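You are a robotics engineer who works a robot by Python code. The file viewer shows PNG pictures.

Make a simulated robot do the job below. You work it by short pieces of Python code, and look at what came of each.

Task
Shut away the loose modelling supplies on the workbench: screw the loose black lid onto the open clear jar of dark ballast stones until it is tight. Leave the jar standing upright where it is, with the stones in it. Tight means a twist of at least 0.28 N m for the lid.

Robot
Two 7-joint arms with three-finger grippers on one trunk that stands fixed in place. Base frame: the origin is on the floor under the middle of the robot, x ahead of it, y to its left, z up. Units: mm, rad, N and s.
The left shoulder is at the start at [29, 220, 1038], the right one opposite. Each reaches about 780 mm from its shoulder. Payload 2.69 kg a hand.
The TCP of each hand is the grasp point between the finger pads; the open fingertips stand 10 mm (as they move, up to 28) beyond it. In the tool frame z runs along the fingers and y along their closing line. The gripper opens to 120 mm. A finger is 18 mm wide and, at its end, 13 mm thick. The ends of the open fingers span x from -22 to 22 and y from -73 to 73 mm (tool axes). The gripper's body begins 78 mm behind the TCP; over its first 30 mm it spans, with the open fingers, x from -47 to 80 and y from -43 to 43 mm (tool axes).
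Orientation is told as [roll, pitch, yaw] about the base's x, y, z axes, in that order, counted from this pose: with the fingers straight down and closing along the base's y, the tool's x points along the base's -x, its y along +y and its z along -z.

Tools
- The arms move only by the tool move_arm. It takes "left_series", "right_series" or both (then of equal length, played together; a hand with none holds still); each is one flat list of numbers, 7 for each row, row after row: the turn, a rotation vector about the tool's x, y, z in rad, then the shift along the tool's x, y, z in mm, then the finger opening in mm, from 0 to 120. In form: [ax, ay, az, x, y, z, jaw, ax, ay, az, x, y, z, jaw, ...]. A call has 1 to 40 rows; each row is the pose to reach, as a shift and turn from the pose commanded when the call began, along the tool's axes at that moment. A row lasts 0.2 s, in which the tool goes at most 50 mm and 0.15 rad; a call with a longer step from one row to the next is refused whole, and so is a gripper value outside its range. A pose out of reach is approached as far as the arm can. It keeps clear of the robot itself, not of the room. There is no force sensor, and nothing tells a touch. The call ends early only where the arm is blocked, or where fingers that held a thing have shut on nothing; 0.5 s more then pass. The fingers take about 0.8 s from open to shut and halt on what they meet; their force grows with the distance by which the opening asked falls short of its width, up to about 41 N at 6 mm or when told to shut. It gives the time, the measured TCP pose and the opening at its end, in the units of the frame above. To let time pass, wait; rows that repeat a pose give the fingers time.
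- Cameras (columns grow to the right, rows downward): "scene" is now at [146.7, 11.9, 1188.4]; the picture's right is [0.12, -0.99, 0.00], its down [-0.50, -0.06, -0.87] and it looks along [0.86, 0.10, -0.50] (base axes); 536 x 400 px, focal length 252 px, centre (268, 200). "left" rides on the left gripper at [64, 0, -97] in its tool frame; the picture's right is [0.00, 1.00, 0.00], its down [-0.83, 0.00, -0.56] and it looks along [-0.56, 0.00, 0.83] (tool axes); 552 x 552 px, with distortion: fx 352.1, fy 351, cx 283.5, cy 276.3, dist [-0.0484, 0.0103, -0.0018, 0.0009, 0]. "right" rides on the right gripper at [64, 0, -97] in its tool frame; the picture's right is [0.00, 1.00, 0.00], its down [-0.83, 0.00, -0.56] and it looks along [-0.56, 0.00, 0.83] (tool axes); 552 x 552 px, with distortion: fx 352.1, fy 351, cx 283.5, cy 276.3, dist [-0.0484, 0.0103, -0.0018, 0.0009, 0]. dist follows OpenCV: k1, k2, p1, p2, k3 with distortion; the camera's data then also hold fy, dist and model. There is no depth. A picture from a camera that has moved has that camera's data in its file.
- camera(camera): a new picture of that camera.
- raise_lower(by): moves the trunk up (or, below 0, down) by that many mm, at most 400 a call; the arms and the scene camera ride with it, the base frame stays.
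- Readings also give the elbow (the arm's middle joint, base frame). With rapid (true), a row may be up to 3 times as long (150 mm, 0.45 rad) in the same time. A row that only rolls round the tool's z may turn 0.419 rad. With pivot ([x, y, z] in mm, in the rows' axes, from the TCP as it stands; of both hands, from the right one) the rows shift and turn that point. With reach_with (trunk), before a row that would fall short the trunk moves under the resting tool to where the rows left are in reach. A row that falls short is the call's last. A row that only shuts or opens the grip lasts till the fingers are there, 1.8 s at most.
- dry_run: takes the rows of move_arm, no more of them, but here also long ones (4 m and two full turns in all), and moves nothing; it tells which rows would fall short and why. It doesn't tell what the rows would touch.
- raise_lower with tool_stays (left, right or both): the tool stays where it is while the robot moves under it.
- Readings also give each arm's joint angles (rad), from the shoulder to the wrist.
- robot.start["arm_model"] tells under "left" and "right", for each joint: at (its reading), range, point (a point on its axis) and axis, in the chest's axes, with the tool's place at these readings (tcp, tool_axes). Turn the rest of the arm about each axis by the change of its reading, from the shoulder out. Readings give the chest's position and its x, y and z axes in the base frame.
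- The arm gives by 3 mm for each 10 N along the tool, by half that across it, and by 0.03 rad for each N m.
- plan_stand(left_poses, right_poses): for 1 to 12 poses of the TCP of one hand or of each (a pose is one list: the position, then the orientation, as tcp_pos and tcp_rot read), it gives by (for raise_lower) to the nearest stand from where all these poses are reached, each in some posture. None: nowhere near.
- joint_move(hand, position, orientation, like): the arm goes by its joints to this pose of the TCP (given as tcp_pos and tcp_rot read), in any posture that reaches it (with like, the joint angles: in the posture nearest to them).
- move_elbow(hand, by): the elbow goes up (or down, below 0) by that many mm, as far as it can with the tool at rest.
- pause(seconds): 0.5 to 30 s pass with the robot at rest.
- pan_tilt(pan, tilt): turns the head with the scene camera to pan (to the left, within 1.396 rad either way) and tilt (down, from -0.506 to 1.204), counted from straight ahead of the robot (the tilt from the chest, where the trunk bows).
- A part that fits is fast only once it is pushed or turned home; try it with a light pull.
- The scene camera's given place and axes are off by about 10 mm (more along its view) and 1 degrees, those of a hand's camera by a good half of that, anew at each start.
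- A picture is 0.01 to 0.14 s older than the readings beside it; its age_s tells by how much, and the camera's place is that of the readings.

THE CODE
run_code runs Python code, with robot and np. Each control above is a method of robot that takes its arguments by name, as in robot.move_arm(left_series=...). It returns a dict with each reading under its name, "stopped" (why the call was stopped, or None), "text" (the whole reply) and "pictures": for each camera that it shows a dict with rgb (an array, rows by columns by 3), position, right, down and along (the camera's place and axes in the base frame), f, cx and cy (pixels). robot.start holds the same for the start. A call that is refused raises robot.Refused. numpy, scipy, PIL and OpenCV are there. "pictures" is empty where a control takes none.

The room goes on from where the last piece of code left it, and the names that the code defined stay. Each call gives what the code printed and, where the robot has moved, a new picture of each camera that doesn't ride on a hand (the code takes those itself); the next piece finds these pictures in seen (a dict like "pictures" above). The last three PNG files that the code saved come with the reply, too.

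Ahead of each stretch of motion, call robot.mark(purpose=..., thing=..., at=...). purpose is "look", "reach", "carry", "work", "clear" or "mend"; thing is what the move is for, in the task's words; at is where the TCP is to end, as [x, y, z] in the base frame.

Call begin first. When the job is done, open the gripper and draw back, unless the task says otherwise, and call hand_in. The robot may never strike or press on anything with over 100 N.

Request:
begin()

```text
The code runs in /workdir/runs/start0.
t: 0.0
left_tcp_pos: [304.9, 158.1, 1175.0]
left_tcp_rot: [0.001, -0.003, 0.001]
left_width: 119.8
left_joint angles: [2.96, 0.538, 1.292, 1.459, -0.667, -1.976, 0.981]
left_elbow: [155.8, 345.5, 1266.0]
right_tcp_pos: [264.2, -93.4, 1202.6]
right_tcp_rot: [0.001, -0.001, 0.0]
right_width: 119.7
right_joint angles: [2.96, 0.382, 1.457, 1.381, -0.579, -2.011, 1.178]
right_elbow: [161.3, -302.0, 1286.6]
trunk travel left (down, up): [-401.0, 36.0]
chest position: [10.0, -0.0, 1043.4]
chest axes: [[0.9562, 0.0, -0.2926], [0.0, 1.0, 0.0], [0.2926, 0.0, 0.9562]]
head pan, tilt: [0.115, 0.522]
at 0 s; pictures: scene
```

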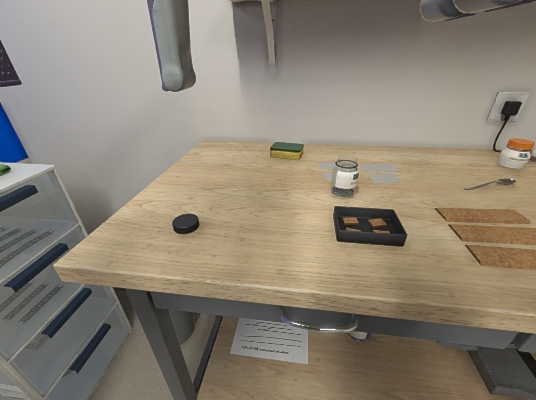

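```python
from PIL import Image
import json
print({k:(v if k not in('pictures',) else None) for k,v in robot.start.items()})
def save(p,name,s=2):
    im=Image.fromarray(p['rgb']); im=im.resize((im.width*s,im.height*s),Image.LANCZOS); im.save(name)
P={}
for c in ['scene','left','right']:
    r=robot.camera(camera=c); p=r['pictures'][c]; P[c]=p
    print(c,{k:v for k,v in p.items() if k!='rgb'})
    save(p,c+'.png',2)
```

```text
{'stopped': None, 'text': 't: 0.0\nleft_tcp_pos: [304.9, 158.1, 1175.0]\nleft_tcp_rot: [0.001, -0.003, 0.001]\nleft_width: 119.8\nleft_joint angles: [2.96, 0.538, 1.292, 1.459, -0.667, -1.976, 0.981]\nleft_elbow: [155.8, 345.5, 1266.0]\nright_tcp_pos: [264.2, -93.4, 1202.6]\nright_tcp_rot: [0.001, -0.001, 0.0]\nright_width: 119.7\nright_joint angles: [2.96, 0.382, 1.457, 1.381, -0.579, -2.011, 1.178]\nright_elbow: [161.3, -302.0, 1286.6]\ntrunk travel left (down, up): [-401.0, 36.0]\nchest position: [10.0, -0.0, 1043.4]\nchest axes: [[0.9562, 0.0, -0.2926], [0.0, 1.0, 0.0], [0.2926, 0.0, 0.9562]]\nhead pan, tilt: [0.115, 0.522]', 't': 0.0, 'left_tcp_pos': [304.9, 158.1, 1175.0], 'left_tcp_rot': [0.001, -0.003, 0.001], 'left_width': 119.8, 'left_joint angles': [2.96, 0.538, 1.292, 1.459, -0.667, -1.976, 0.981], 'left_elbow': [155.8, 345.5, 1266.0], 'right_tcp_pos': [264.2, -93.4, 1202.6], 'right_tcp_rot': [0.001, -0.001, 0.0], 'right_width': 119.7, 'right_joint angles': [2.96, 0.382, 1.457, 1.381, -0.579, -2.011, 1.178], 'right_elbow': [161.3, -302.0, 1286.6], 'trunk travel left (down, up)': [-401.0, 36.0], 'chest position': [10.0, -0.0, 1043.4], 'chest axes': [[0.9562, 0.0, -0.2926], [0.0, 1.0, 0.0], [0.2926, 0.0, 0.9562]], 'head pan, tilt': [0.115, 0.522], 'pictures': None, 'arm_model': {'left': {'at': [2.96008, 0.53756, 1.29224, 1.45822, -0.66654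, -1.97501, 0.98018], 'range': [[-1.15192, 2.96706], [-0.40143, 2.56563], [-2.56563, 2.56563], [0.03491, 2.51327], [-2.86234, 2.86234], [-2.00713, 2.00713], [-3.00197, 3.00197]], 'point': [[20.0, 154.2, 0.0], [20.0, 220.2, 0.0], [33.6, 264.9, 73.8], [75.4, 345.9, 258.3], [110.8, 297.3, 326.0], [179.2, 157.8, 422.3], [195.4, 157.8, 369.7]], 'axis': [[0.0, -1.0, 0.0], [-0.9836, 0.0, 0.1806], [-0.1551, -0.512, -0.8449], [0.9202, 0.2362, -0.3121], [-0.3745, 0.7632, -0.5266], [-0.7936, -0.5575, -0.2436], [-0.2936, 0.0002, 0.9559]], 'slides': [False, False, False, False, False, False, False], 'tcp': [244.0, 157.8, 211.6], 'tool_axes': [[-0.9559, -0.0009, -0.2936], [-0.0008, 1.0, -0.0005], [0.2936, -0.0002, -0.9559]]}, 'right': {'at': [2.96008, 0.3824, 1.45822, 1.38108, -0.57927, -2.00992, 1.17775], 'range': [[-1.15192, 2.96706], [-0.40143, 2.56563], [-2.56563, 2.56563], [0.03491, 2.51327], [-2.86234, 2.86234], [-2.00713, 2.00713], [-3.00197, 3.00197]], 'point': [[20.0, -154.2, 0.0], [20.0, -220.2, 0.0], [34.6, -252.8, 79.7], [73.8, -302.8, 275.5], [95.2, -246.3, 342.9], [132.9, -93.6, 436.2], [149.0, -93.5, 383.6]], 'axis': [[0.0, -1.0, 0.0], [0.9836, 0.0, -0.1806], [0.1675, -0.3732, 0.9125], [-0.9697, 0.1043, 0.2207], [0.2059, 0.835, 0.5102], [0.8833, -0.383, 0.2703], [0.2936, 0.0025, -0.9559]], 'slides': [False, False, False, False, False, False, False], 'tcp': [197.6, -93.1, 225.5], 'tool_axes': [[-0.9559, 0.0, -0.2936], [-0.0007, 1.0, 0.0024], [0.2936, 0.0025, -0.9559]]}}}
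scene {'position': array([ 146.7,   11.9, 1188.4]), 'right': array([ 0.1154, -0.9933,  0.    ]), 'down': array([-0.4959, -0.0576, -0.8665]), 'along': array([ 0.8607,  0.1   , -0.4992]), 'f': 252.4, 'cx': 268.0, 'cy': 200.0, 'age_s': 0.112}
left {'position': array([ 241.1,  157.4, 1271.3]), 'right': array([ 4.3e-03,  1.0e+00, -6.0e-04]), 'down': array([ 0.8297, -0.0033,  0.5582]), 'along': array([ 0.5582, -0.0029, -0.8297]), 'f': 352.1, 'cx': 283.5, 'cy': 276.3, 'fy': 351.0, 'dist': array([-0.0484,  0.0103, -0.0018,  0.0009,  0.    ]), 'model': 'radial', 'age_s': 0.12}
right {'position': array([ 200. ,  -92.6, 1297.9]), 'right': array([-0.0058,  1.    ,  0.0036]), 'down': array([0.8311, 0.0028, 0.5562]), 'along': array([ 0.5562,  0.0062, -0.8311]), 'f': 352.1, 'cx': 283.5, 'cy': 276.3, 'fy': 351.0, 'dist': array([-0.0484,  0.0103, -0.0018,  0.0009,  0.    ]), 'model': 'radial', 'age_s': 0.117}
at 0 s; pictures: scene.png, left.png, right.png
```

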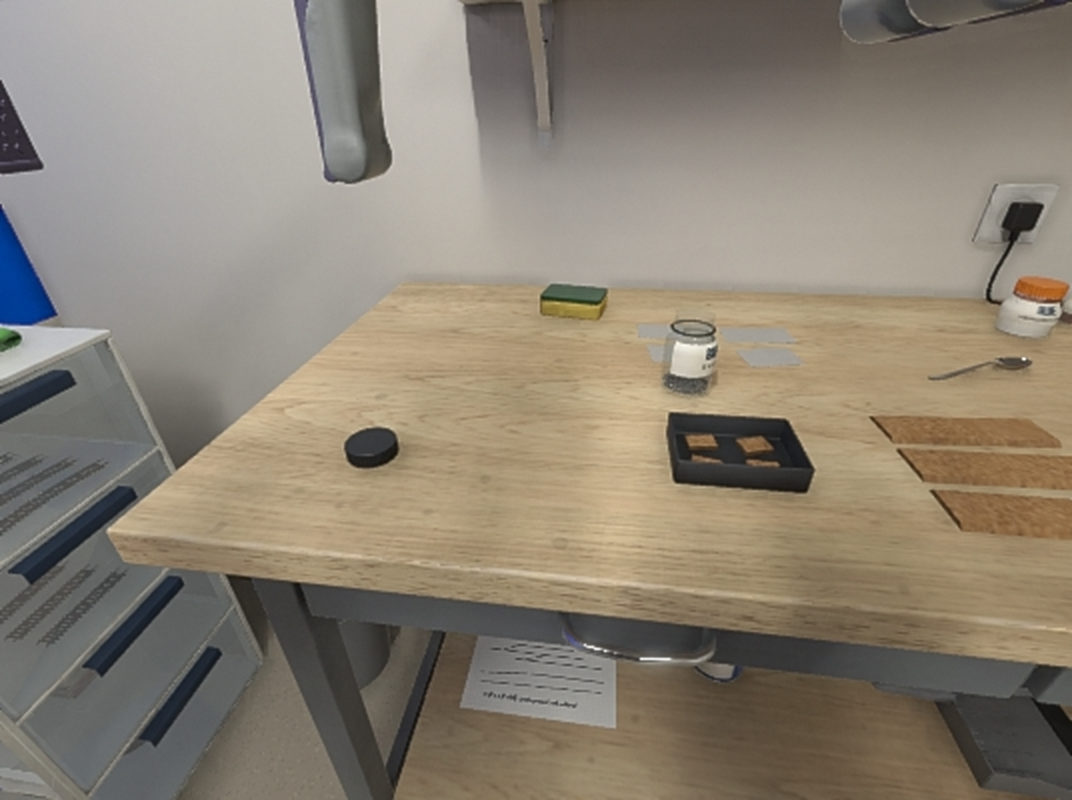

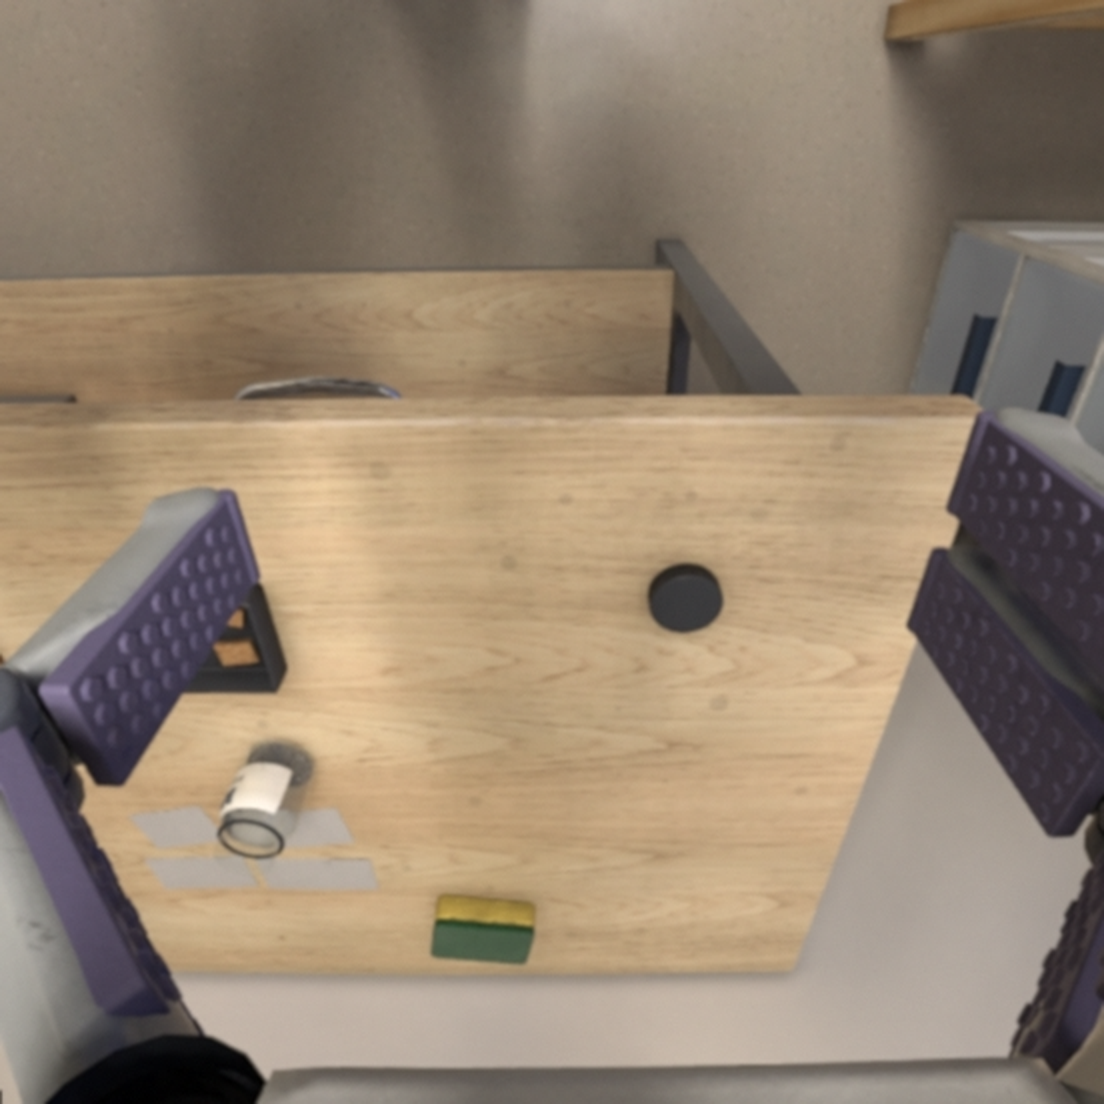

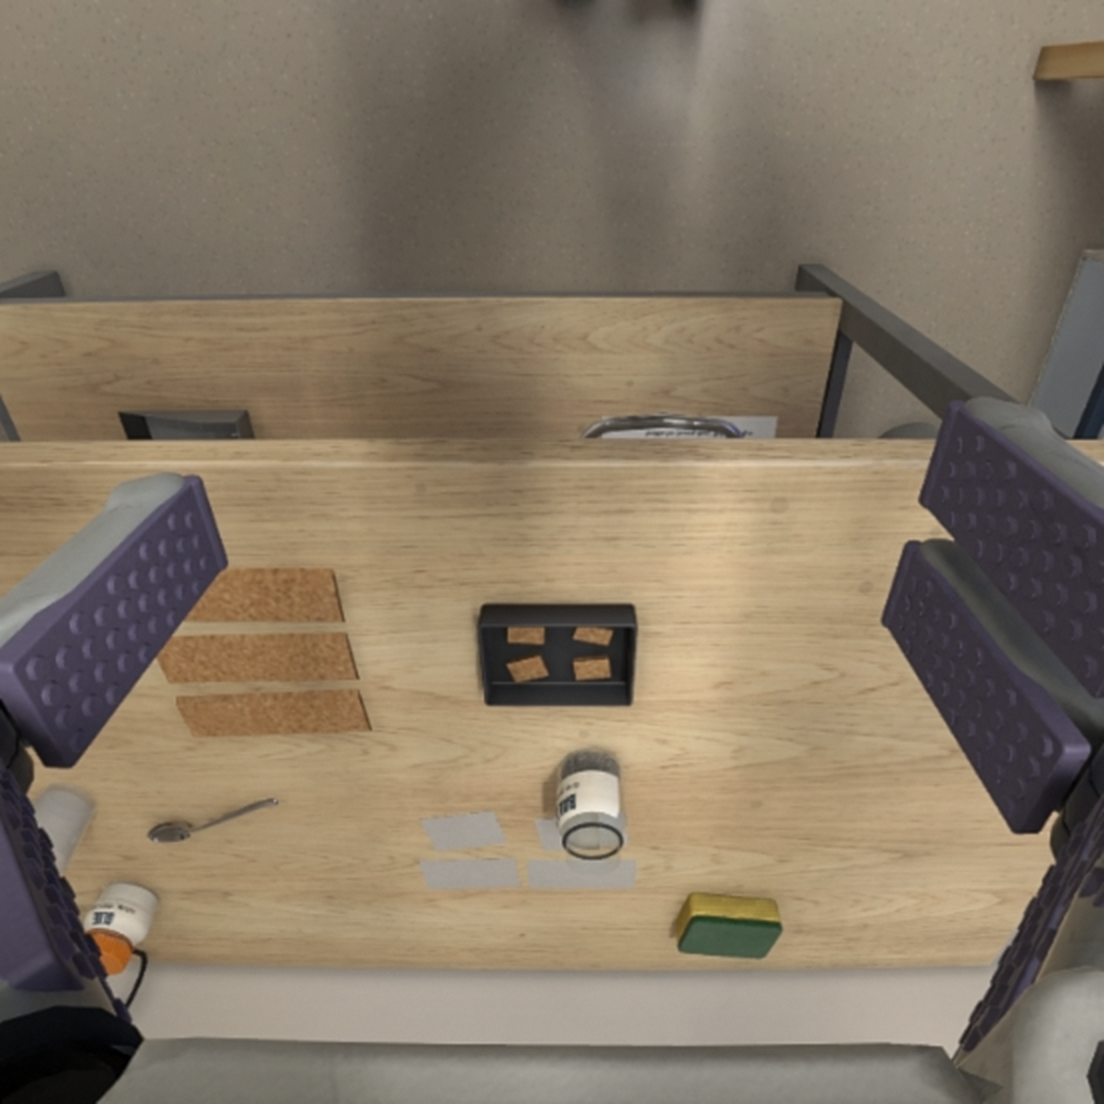

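```python
import cv2
from PIL import ImageDraw
from scipy.spatial.transform import Rotation as Rot
def ray(p,u,v):
    if 'dist' in p and p['dist'] is not None:
        K=np.array([[p['f'],0,p['cx']],[0,p.get('fy',p['f']),p['cy']],[0,0,1]])
        x,y=cv2.undistortPoints(np.array([[[u,v]]],float),K,np.array(p['dist']))[0,0]
    else: x,y=(u-p['cx'])/p['f'],(v-p['cy'])/p['f']
    d=p['along']+x*p['right']+y*p['down']; return p['position'],d/np.linalg.norm(d)
def proj(p,X):
    X=np.atleast_2d(X)-p['position']
    c=np.stack([X@p['right'],X@p['down'],X@p['along']],1)
    K=np.array([[p['f'],0,p['cx']],[0,p.get('fy',p['f']),p['cy']],[0,0,1]])
    d=np.array(p['dist']) if 'dist' in p else np.zeros(5)
    return cv2.projectPoints(c.astype(float),np.zeros(3),np.zeros(3),K,d)[0][:,0]
def onz(p,u,v,z):
    o,d=ray(p,u,v); return o+d*(z-o[2])/d[2]
def tri(obs):
    A=np.zeros((3,3));b=np.zeros(3);R=[]
    for p,u,v in obs:
        o,d=ray(p,u,v);M=np.eye(3)-np.outer(d,d);A+=M;b+=M@o;R.append((o,M))
    X=np.linalg.solve(A,b); return X.round(1),[round(float(np.linalg.norm(M@(X-o))),1) for o,M in R]
def crop(p,cx,cy,h=35,s=10,pts=None,step=10):
    x0,y0=int(cx-h),int(cy-h)
    im=Image.fromarray(p['rgb']).crop((x0,y0,x0+2*h,y0+2*h)).resize((2*h*s,2*h*s),Image.BICUBIC)
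    d=ImageDraw.Draw(im)
    for x in range((x0//step+1)*step,x0+2*h,step):
        X=(x-x0+.5)*s; d.line([X,0,X,8],fill='red'); d.text((X+2,8),str(x),fill='red')
    for y in range((y0//step+1)*step,y0+2*h,step):
        Y=(y-y0+.5)*s; d.line([0,Y,8,Y],fill='red'); d.text((10,Y-4),str(y),fill='red')
    if pts is not None:
        for u,v in pts:
            X=(u-x0+.5)*s;Y=(v-y0+.5)*s; d.ellipse([X-1.2,Y-1.2,X+1.2,Y+1.2],fill=(255,0,0))
    return im
def hcat(ims,name):
    W=sum(i.width for i in ims);H=max(i.height for i in ims);o=Image.new('RGB',(W,H));x=0
    for i in ims:o.paste(i,(x,0));x+=i.width
    o.save(name)
hcat([crop(P['scene'],345,178,30,10),crop(P['left'],133,400,38,8),crop(P['right'],296,402,38,8)],'a.png')
hcat([crop(P['scene'],186,224,30,10),crop(P['left'],343,299,30,10)],'b.png')
```

```text
at 0 s; pictures: a.png, b.png
```

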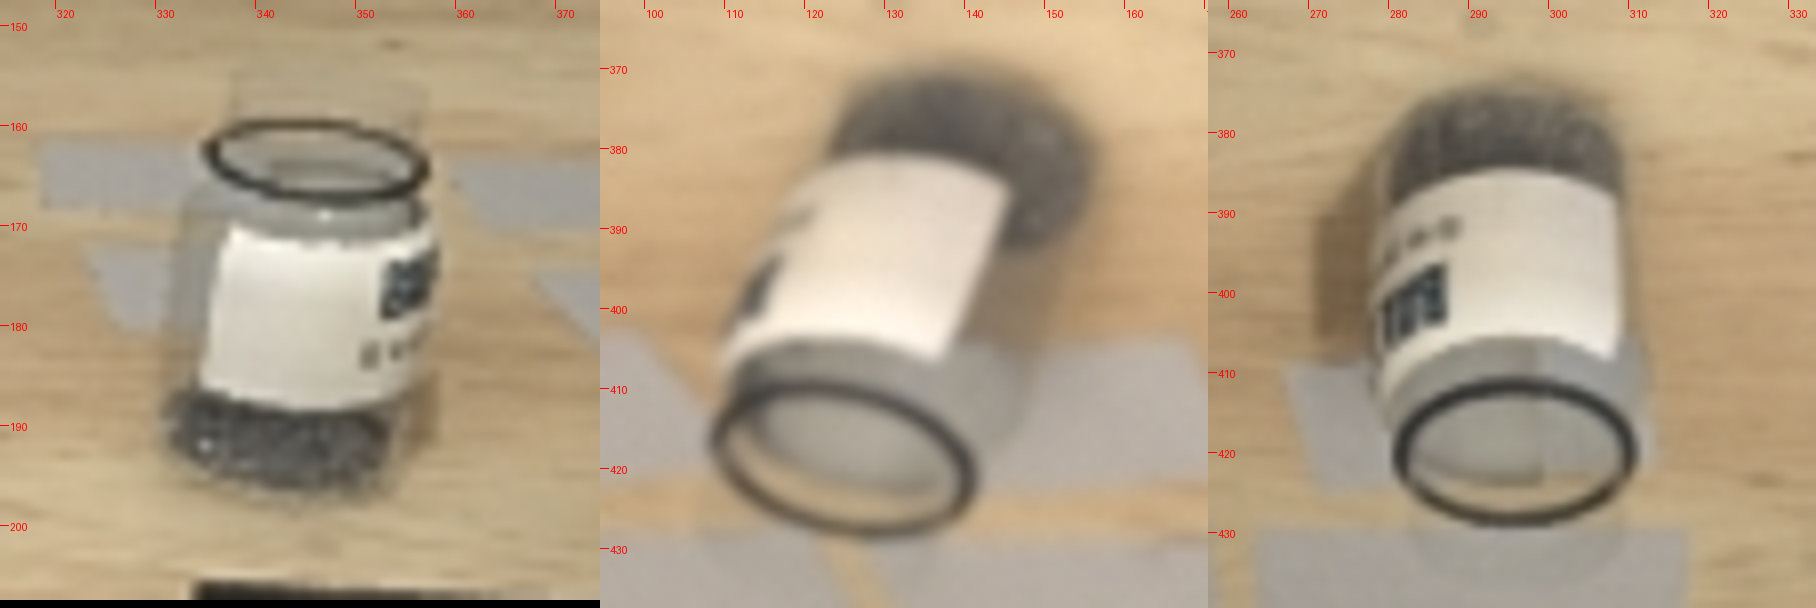

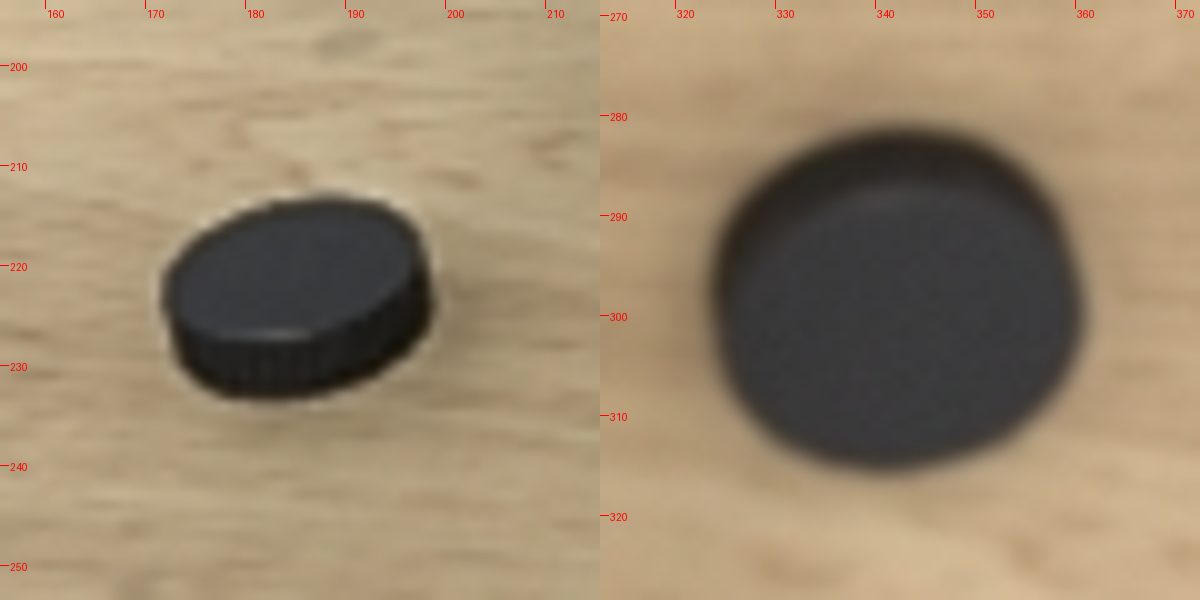

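```python
S,L,R=P['scene'],P['left'],P['right']
print('ring',tri([(S,346.2,163.5),(L,125,419),(R,296,420)]),tri([(L,125,419),(R,296,420)]))
print('lid top',tri([(S,184.6,220),(L,343,301.3)]))
hcat([crop(S,370,222,50,6),crop(L,120,325,50,6),crop(R,278,326,50,6)],'a.png')
hcat([crop(S,360,170,50,6),crop(L,128,425,75,4),crop(R,265,425,75,4)],'b.png')
hcat([crop(S,287,151,30,10),crop(L,242,464,30,10),crop(R,365,463,30,10)],'c.png')
```

```text
ring (array([676.4, -78.4, 981.8]), [18.7, 10.6, 8.7]) (array([681.4, -69.6, 977.8]), [1.2, 1.2])
lid top (array([539.3, 231.5, 898.2]), [7.0, 7.0])
at 0 s; pictures: a.png, b.png, c.png
```

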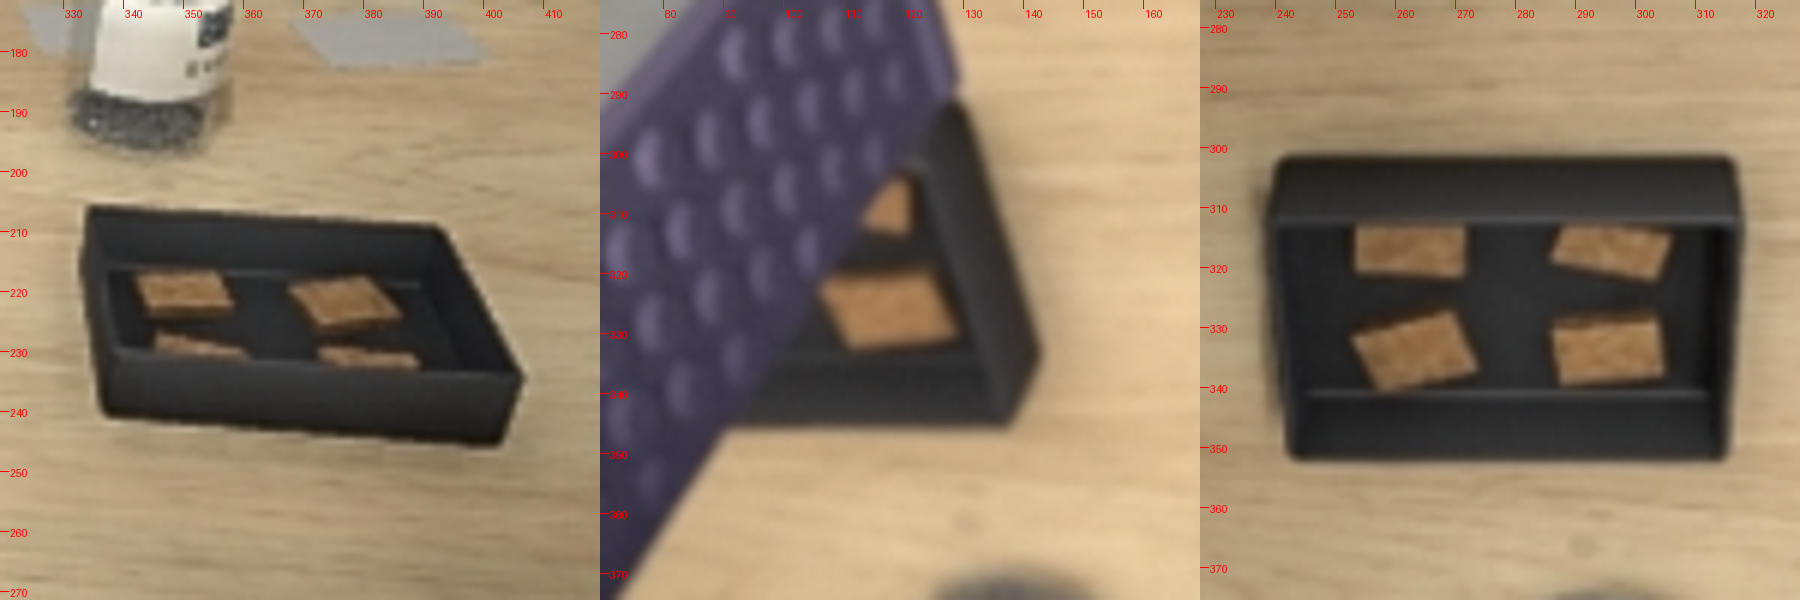

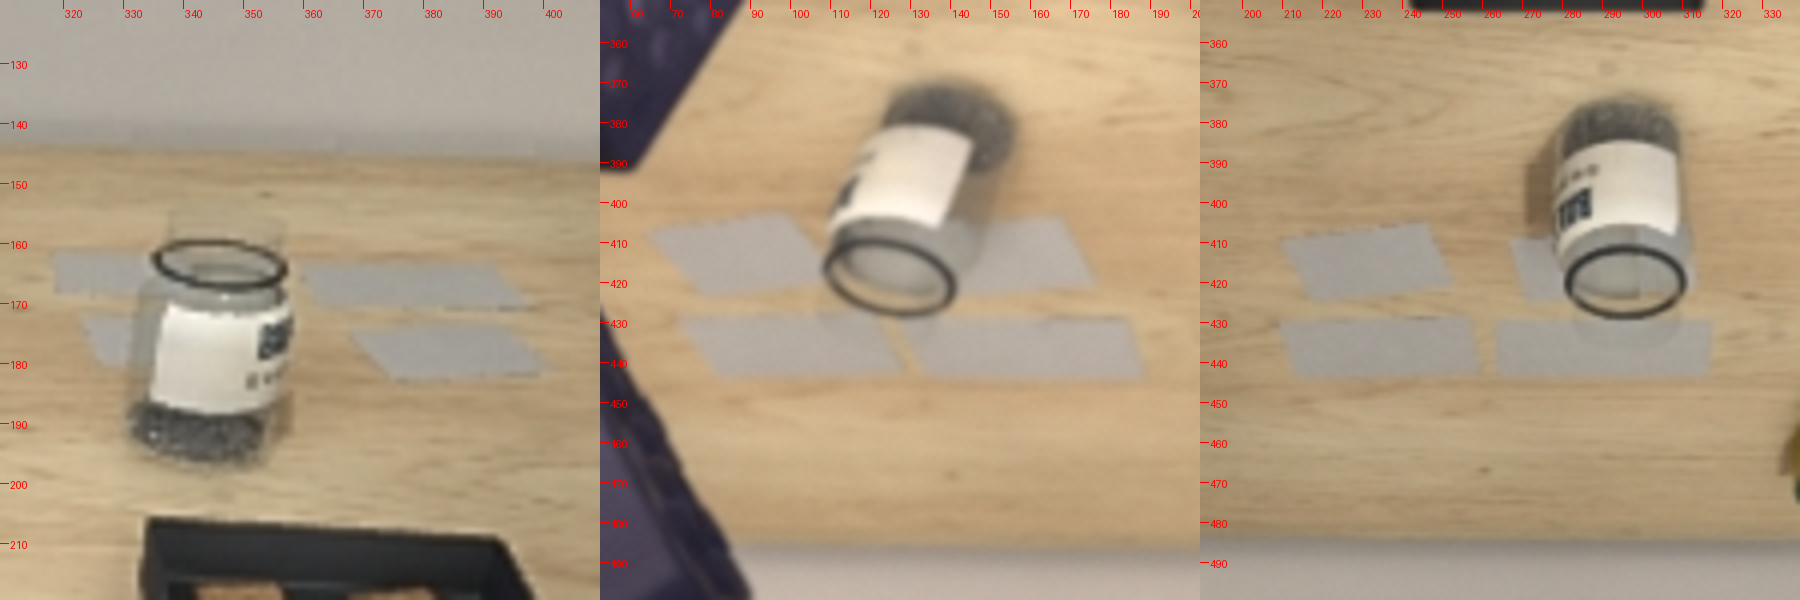

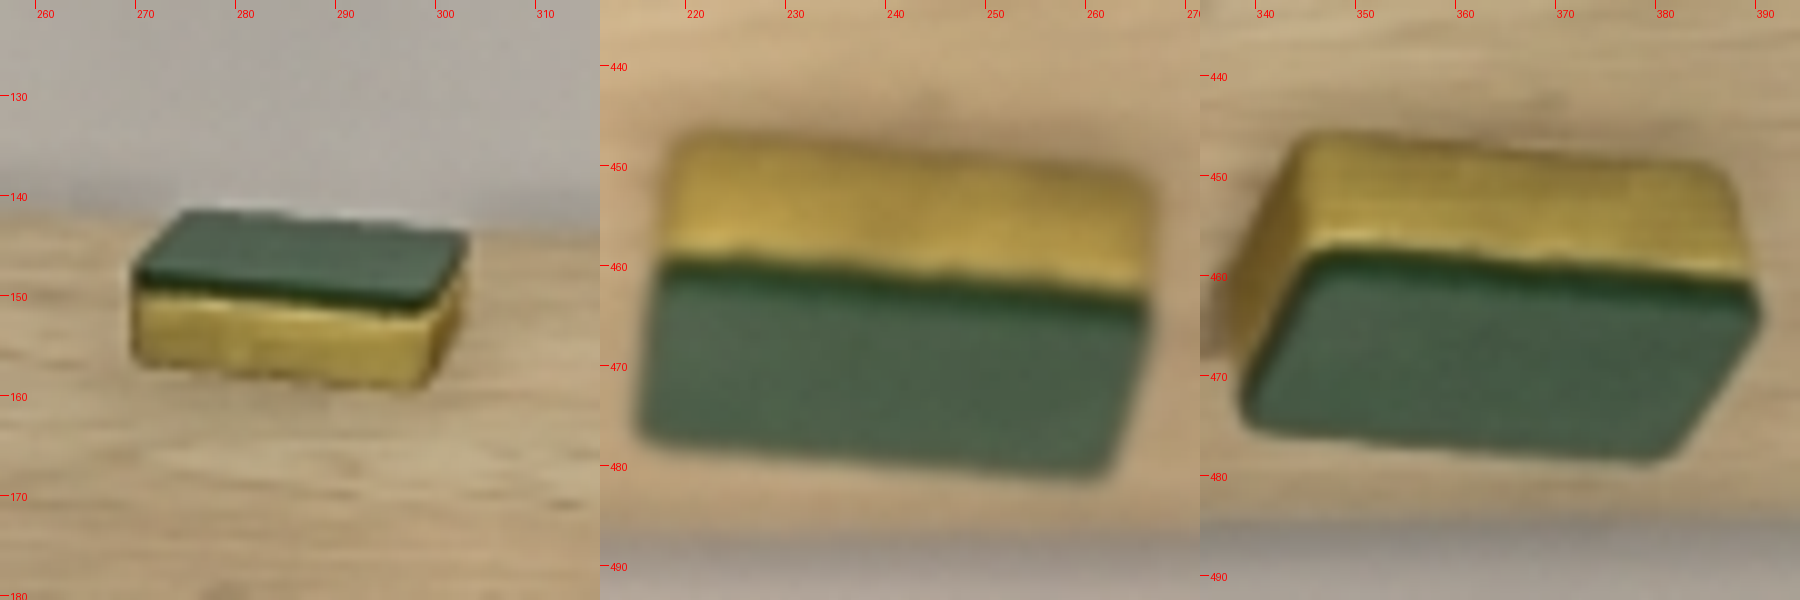

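```python
from scipy.optimize import least_squares
C={'t1':((392,163.5),(81.5,443.3),(213,443.5)),'t2':((398,171),(71.5,429),(209.5,429.5)),'t3':((400.5,181.5),(64,407.5),(209.5,409.3)),
't4':((374.5,182.7),(99,402.3),(246.3,404.7)),'t5':((318,161.5),(188.5,444),(316.7,443.7)),'t6':((318.7,168.3),(184.5,429),(317.5,429.7)),
't7':((280.7,271.7),(189.2,234.7),(388.7,252.2)),
'tray_fl':((334,205.7),(137.5,345.7),(315,352)),'cork':((350,220),(116,326),(295.3,334)),'ring':((346.2,163.5),(125,419),(296,420)),
'sponge':((286.5,145.5),(240.3,471.3),(364.3,469.2)),'lid':((184.6,220),(343,301.3),None),
'tray_fr':((393,209),None,(242,352)),'tray_nr':((406.5,234),None,(238.5,312)),'tray_nl':((336,231),None,(318,312)),
't8':((200.5,141.5),(396.5,485.5),None),'t9':((434.5,208),None,(185.5,365)),'t10':((480,265),None,(166,284.5))}
cams=[S,L,R]
for k,v in C.items(): print(k,tri([(c,*o) for c,o in zip(cams,v) if o]), tri([(c,*o) for c,o in zip(cams[1:],v[1:])]) if all(v) else '')
def adj(p,d):
    q=dict(p);Rm=Rot.from_rotvec(d[3:]).as_matrix()
    q['position']=p['position']+d[:3]
    for k in('right','down','along'):q[k]=Rm@p[k]
    return q
names=list(C)
X0=np.array([tri([(c,*o) for c,o in zip(cams,C[k]) if o])[0] for k in names])
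def res(x):
    r=[];cs=[adj(c,x[6*i:6*i+6]) for i,c in enumerate(cams)];X=x[19:].reshape(-1,3)
    for i,s in enumerate([1,.55,.55]): r+=list(x[6*i:6*i+3]/(8*s))+list(x[6*i+3:6*i+6]/(.013*s))
    for k,Xk in zip(names,X):
        for c,o in zip(cs,C[k]):
            if o:r+=list((proj(c,Xk)[0]-o)/.6)
        if k[0]=='t' and k[1].isdigit(): r.append((Xk[2]-x[18])/.8)
    return np.array(r)
so=least_squares(res,np.r_[np.zeros(18),885,X0.ravel()],x_scale='jac',loss='soft_l1')
print(so.cost,so.x[:18].reshape(3,6).round(4),so.x[18])
for k,Xk in zip(names,so.x[19:].reshape(-1,3)):print(k,Xk.round(1))
cs0=[adj(c,so.x[6*i:6*i+6]) for i,c in enumerate(cams)]
```

```text
t1 (array([ 850.2, -234.7,  919.2]), [22.7, 13.5, 9.7]) (array([ 863.5, -227.9,  910.5]), [1.4, 1.4])
t2 (array([ 804.3, -236.9,  917.7]), [22.5, 12.9, 10.2]) (array([ 814.3, -228.9,  911.3]), [1.9, 1.9])
t3 (array([ 748. , -229.7,  913.2]), [19.3, 11.0, 8.9]) (array([ 755.4, -222.5,  907.9]), [1.8, 1.8])
t4 (array([ 731.1, -162.8,  914.5]), [19.9, 11.2, 9.2]) (array([ 737.7, -154.4,  909.6]), [1.2, 1.2])
t5 (array([851.3, -32. , 917. ]), [20.8, 11.8, 9.3]) (array([858.1, -21.9, 912.3]), [0.5, 0.5])
t6 (array([808.9, -32.6, 913.4]), [20.2, 11.4, 9.1]) (array([814.8, -22.8, 908.9]), [0.4, 0.4])
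t7 (array([428.7,  38.9, 900.4]), [14.0, 6.5, 8.3]) (array([427.5,  46.3, 903.8]), [1.5, 1.5])
tray_fl (array([580.2, -51.1, 932.4]), [16.2, 8.7, 8.3]) (array([581.8, -42.7, 931. ]), [1.4, 1.4])
cork (array([557.5, -80.2, 917.4]), [16.1, 8.4, 8.4]) (array([559.1, -71.9, 916.6]), [1.3, 1.3])
ring (array([676.4, -78.4, 981.8]), [18.7, 10.6, 8.7]) (array([681.4, -69.6, 977.8]), [1.2, 1.2])
sponge (array([893.8,  62.6, 946.7]), [20.5, 12.3, 8.5]) (array([903.5,  73.6, 940.2]), [0.2, 0.2])
lid (array([539.3, 231.5, 898.2]), [7.0, 7.0]) 
tray_fr (array([ 532.2, -149.1,  968.5]), [8.5, 8.5]) 
tray_nr (array([ 466.9, -149.3,  965.7]), [8.2, 8.2]) 
tray_nl (array([477.1, -51.7, 954.3]), [7.4, 7.4]) 
t8 (array([1135.4,  418.6,  869. ]), [11.1, 11.1]) 
t9 (array([ 569.1, -232.9,  955.8]), [10.7, 10.7]) 
t10 (array([ 438.9, -239.1,  944.4]), [10.4, 10.4]) 
13.443372723346414 [[ 8.3104e+00  9.5636e+00 -4.3627e+00  1.4200e-02  1.0900e-02  1.8900e-02]
 [-1.7736e+00 -9.4600e-01 -8.1170e-01  5.9000e-03 -1.0000e-03  1.8000e-03]
 [-9.8400e-02 -9.5280e-01  2.1849e+00 -6.8000e-03  2.2000e-03 -7.6000e-03]] 893.0079085111341
t1 [ 891.7 -242.9  893. ]
t2 [ 841.  -244.5  893.1]
t3 [ 774.9 -234.7  892.8]
t4 [ 758.7 -165.1  893.1]
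t5 [888.9 -28.1 893.2]
t6 [838.5 -28.3 892.9]
t7 [432.6  44.6 892.9]
tray_fl [592.8 -47.4 919.2]
cork [569.6 -77.4 903.8]
ring [696.1 -75.9 967.1]
sponge [933.5  71.8 924.5]
lid [520.6 234.3 912.4]
tray_fr [ 594.5 -158.9  917.9]
tray_nr [ 514.1 -157.9  919.4]
tray_nl [521.7 -45.7 909.9]
t8 [1066.  411.  893.]
t9 [ 650.9 -262.   893.1]
t10 [ 484.3 -262.7  893. ]
at 0 s; pictures: none, as the robot has not moved
```

```python
def ps(**k):
    try: print(robot.plan_stand(**k)['text'].replace('\n',' | '))
    except robot.Refused as e: print('ref',e)
ps(left_poses=[[520,234,910,0,0,0]])
for yaw in [-3,-2,-1,0,1,2,3]:
    print(yaw,end=' L ');ps(left_poses=[[692,-74,995,0,0,yaw]])
    print(yaw,end=' R ');ps(right_poses=[[692,-74,995,0,0,yaw]])
ps(right_poses=[[520,234,910,0,0,0]])
for yaw in [0,.5,1,1.57]:
  for pit in [-1.57,-1.2]:
    print(yaw,pit,end=' R ');ps(right_poses=[[692,-74,935,0,pit,yaw]])
```

```text
by: 0.0
-3 L by: None
-3 R by: None
-2 L by: None
-2 R by: None
-1 L by: None
-1 R by: None
0 L by: None
0 R by: None
1 L by: None
1 R by: None
2 L by: None
2 R by: None
3 L by: None
3 R by: None
by: None
0 -1.57 R by: -100.0
0 -1.2 R by: -100.0
0.5 -1.57 R by: -100.0
0.5 -1.2 R by: -100.0
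1 -1.57 R by: -200.0
1 -1.2 R by: -100.0
1.57 -1.57 R by: None
1.57 -1.2 R by: None
at 0 s; pictures: scene
```

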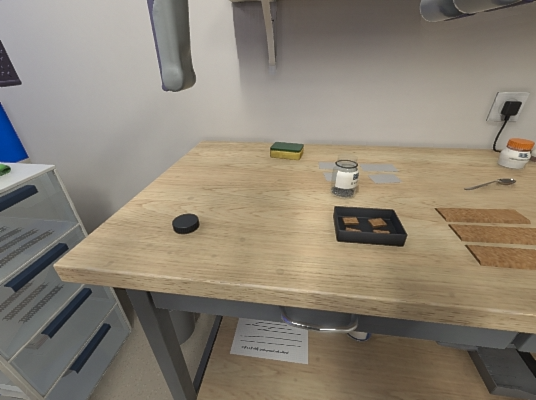

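```python
import time
def by(**k):
    try: return robot.plan_stand(**k)['by']
    except robot.Refused as e: return 'ref'
t=time.time()
for x in [520,560,600,640,670]:
    print(x,by(left_poses=[[x,-74,995,0,0,0]]),by(right_poses=[[x,-74,995,0,0,0]]),by(left_poses=[[x,220,995,0,0,0]]),time.time()-t)
for pit in [-.2,-.35,-.5,-.7,-.9,-1.2]:
    print(pit,[by(left_poses=[[692,-74,995,0,pit,yaw]]) for yaw in [-1.6,-1.2,-.8,-.4,0,.4,.8]],time.time()-t)
```

```text
520 None None 0.0 0.31853365898132324
560 None None None 0.6277058124542236
600 None None None 0.939103364944458
640 None None None 1.2537691593170166
670 None None None 1.5885603427886963
-0.2 [None, None, None, None, None, None, None] 2.326915979385376
-0.35 [None, None, None, None, None, None, None] 3.057478427886963
-0.5 [None, None, None, None, None, None, None] 3.7925028800964355
-0.7 [None, None, None, None, None, None, None] 4.526606321334839
-0.9 [None, None, None, None, None, None, None] 5.256208181381226
-1.2 [None, None, -100.0, -100.0, None, None, None] 5.987387180328369
at 0 s; pictures: scene
```

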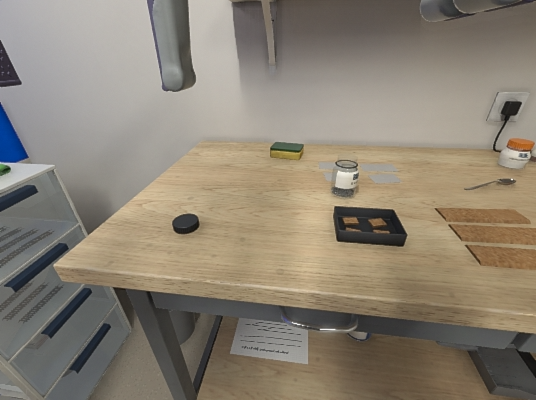

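```python
R0=np.diag([-1.,1,-1])
def rpy2R(r): return Rot.from_euler('xyz',r).as_matrix()@R0
def R2rpy(M): return Rot.from_matrix(M@R0.T).as_euler('xyz')
st=robot.start
def pose(r,h): return np.array(r[h+'_tcp_pos'],float),rpy2R(r[h+'_tcp_rot'])
def row(p0,M0,p,M,j): return list(Rot.from_matrix(M0.T@M).as_rotvec())+list(M0.T@(np.array(p)-p0))+[j]
def dry(h,poses,r=None):
    p0,M0=pose(r or st,h);s=[]
    for p,M in poses:s+=row(p0,M0,p,M,100)
    try: print(robot.dry_run(**{h+'_series':[float(v) for v in s]})['text'])
    except robot.Refused as e: print('ref',e)
dry('left',[([692,-74,1000],rpy2R([0,0,0]))])
dry('right',[([692,-74,1000],rpy2R([0,0,0]))])
dry('right',[([692,-74,1000],rpy2R([0,-.6,.2]))])
dry('right',[([692,-74,935],rpy2R([0,-1.4,.5]))])
dry('left',[([520,234,915],rpy2R([0,0,0]))])
for z in [1100,1000,900,800,700,600,500]:
    print(z,[(x,by(left_poses=[[x,220,z,0,-1.57,0]])) for x in [760,780,800,820,850,880,920,960]])
```

```text
left hand would fall short: row 1 (row 1: joint 6 at its end (1 is at the shoulder); short by 249.0 mm and 0.0 rad; no clear posture reaches the last pose from here; with reach_with the robot looks for a place from which the rows are in reach)
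right hand would fall short: row 1 (row 1: joint 6 at its end (1 is at the shoulder); short by 205.0 mm and 0.0 rad; no clear posture reaches the last pose from here; with reach_with the robot looks for a place from which the rows are in reach)
right hand would fall short: row 1 (row 1: the arm is stretched; short by 20.0 mm and 0.017 rad; no clear posture reaches the last pose from here; it does with the tool turned by [0.052, -0.262, 0.0] rad about the base axes; with reach_with the robot looks for a place from which the rows are in reach)
every row is in reach
every row is in reach
1100 [(760, -100.0), (780, -100.0), (800, None), (820, None), (850, None), (880, None), (920, None), (960, None)]
1000 [(760, -100.0), (780, -100.0), (800, -100.0), (820, None), (850, None), (880, None), (920, None), (960, None)]
900 [(760, -200.0), (780, -200.0), (800, -200.0), (820, -200.0), (850, None), (880, None), (920, None), (960, None)]
800 [(760, -300.0), (780, -300.0), (800, -300.0), (820, -300.0), (850, -300.0), (880, None), (920, None), (960, None)]
700 [(760, -300.0), (780, -400.0), (800, -400.0), (820, -400.0), (850, -400.0), (880, -400.0), (920, None), (960, None)]
600 [(760, -300.0), (780, -400.0), (800, -400.0), (820, -400.0), (850, -400.0), (880, -400.0), (920, None), (960, None)]
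500 [(760, -400.0), (780, -400.0), (800, -400.0), (820, -400.0), (850, -400.0), (880, None), (920, None), (960, None)]
at 0 s; pictures: scene
```

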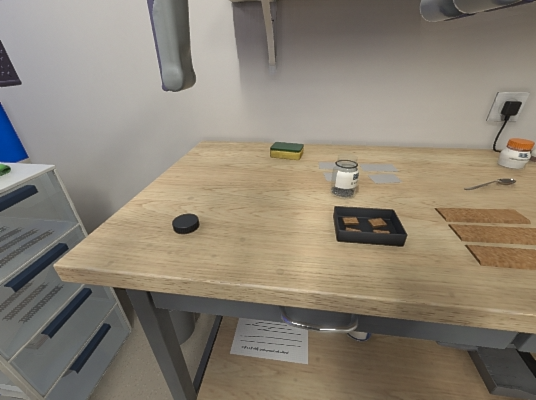

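```python
def side(theta,yaw,roll=np.pi):
    return rpy2R([0,-theta,yaw])@Rot.from_rotvec([0,0,roll]).as_matrix()
def Rz(a): return Rot.from_rotvec([0,0,a]).as_matrix()
d=np.radians
print('in place, left, min tilt:')
for th in [50,60,70,80,90]:
    print(th,[(y,by(left_poses=[[694,-75,990,0,-d(th),d(y)]])) for y in [-60,-45,-30,-15,0,15]],[(y,by(right_poses=[[694,-75,990,0,-d(th),d(y)]])) for y in [-30,-15,0,15,30,45,60]])
for sg in [1,-1]:
  for yaw in [30,40,50]:
    print(sg,yaw,end=': ')
    M=side(d(75),d(yaw)); J=np.array([694,-75,945.]); g=J-10*M[:,2]
    pre=g-100*M[:,2]+[0,0,30]
    p0=np.array(st['right_tcp_pos'])
    ps_=[(p0+(pre-p0)*f,side(d(75)*f,d(yaw)*f,sg*np.pi*f)) for f in [.25,.5,.75,1]]+[(g,M),(g+[0,0,50],M),(np.array([460,60,995.]),M),(np.array([460,60,945.]),M)]
    dry('right',ps_)
for W in [(440,60),(460,60),(480,60),(500,60),(460,100),(480,100),(500,100),(440,20),(460,20)]:
    print(W,end=': ');dry('left',[([520,234,1000],rpy2R([0,0,0])),([520,234,920],rpy2R([0,0,0])),([*W,1040],rpy2R([0,0,0])),([*W,995],rpy2R([0,0,0]))])
```

```text
in place, left, min tilt:
50 [(-60, None), (-45, None), (-30, None), (-15, None), (0, None), (15, None)] [(-30, None), (-15, None), (0, 0.0), (15, 0.0), (30, 0.0), (45, None), (60, None)]
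60 [(-60, None), (-45, None), (-30, None), (-15, None), (0, None), (15, None)] [(-30, None), (-15, 0.0), (0, 0.0), (15, 0.0), (30, 0.0), (45, -100.0), (60, None)]
70 [(-60, None), (-45, -100.0), (-30, -100.0), (-15, -100.0), (0, None), (15, None)] [(-30, None), (-15, -100.0), (0, -100.0), (15, -100.0), (30, -100.0), (45, -100.0), (60, None)]
80 [(-60, None), (-45, -100.0), (-30, -100.0), (-15, -100.0), (0, -100.0), (15, None)] [(-30, -100.0), (-15, -100.0), (0, -100.0), (15, -100.0), (30, -100.0), (45, -100.0), (60, None)]
90 [(-60, None), (-45, -100.0), (-30, -100.0), (-15, -100.0), (0, -100.0), (15, None)] [(-30, -100.0), (-15, -100.0), (0, -100.0), (15, -100.0), (30, -100.0), (45, -100.0), (60, -100.0)]
1 30: right hand would fall short: row 3, 4, 5, 6, 7, 8 (row 3: joint 7 at its end (1 is at the shoulder); short by 31.0 mm and 0.244 rad; another posture of the arm reaches the last pose; with reach_with the robot looks for a place from which the rows are in reach)
1 40: right hand would fall short: row 7, 8 (row 7: joint 3, 7 at its end (1 is at the shoulder); short by 224.0 mm and 0.017 rad; another posture of the arm reaches the last pose; with reach_with the robot looks for a place from which the rows are in reach)
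1 50: every row is in reach
-1 30: every row is in reach
-1 40: right hand would fall short: row 4 (row 4: the arm is stretched; short by 47.0 mm and 2.496 rad; another posture of the arm reaches the last pose; with reach_with the robot looks for a place from which the rows are in reach)
-1 50: right hand would fall short: row 4, 5, 6, 7 (row 4: the arm is stretched; short by 55.0 mm and 2.793 rad; another posture of the arm reaches the last pose; with reach_with the robot looks for a place from which the rows are in reach)
(440, 60): every row is in reach
(460, 60): every row is in reach
(480, 60): every row is in reach
(500, 60): every row is in reach
(460, 100): every row is in reach
(480, 100): every row is in reach
(500, 100): every row is in reach
(440, 20): every row is in reach
(460, 20): every row is in reach
at 0 s; pictures: scene
```

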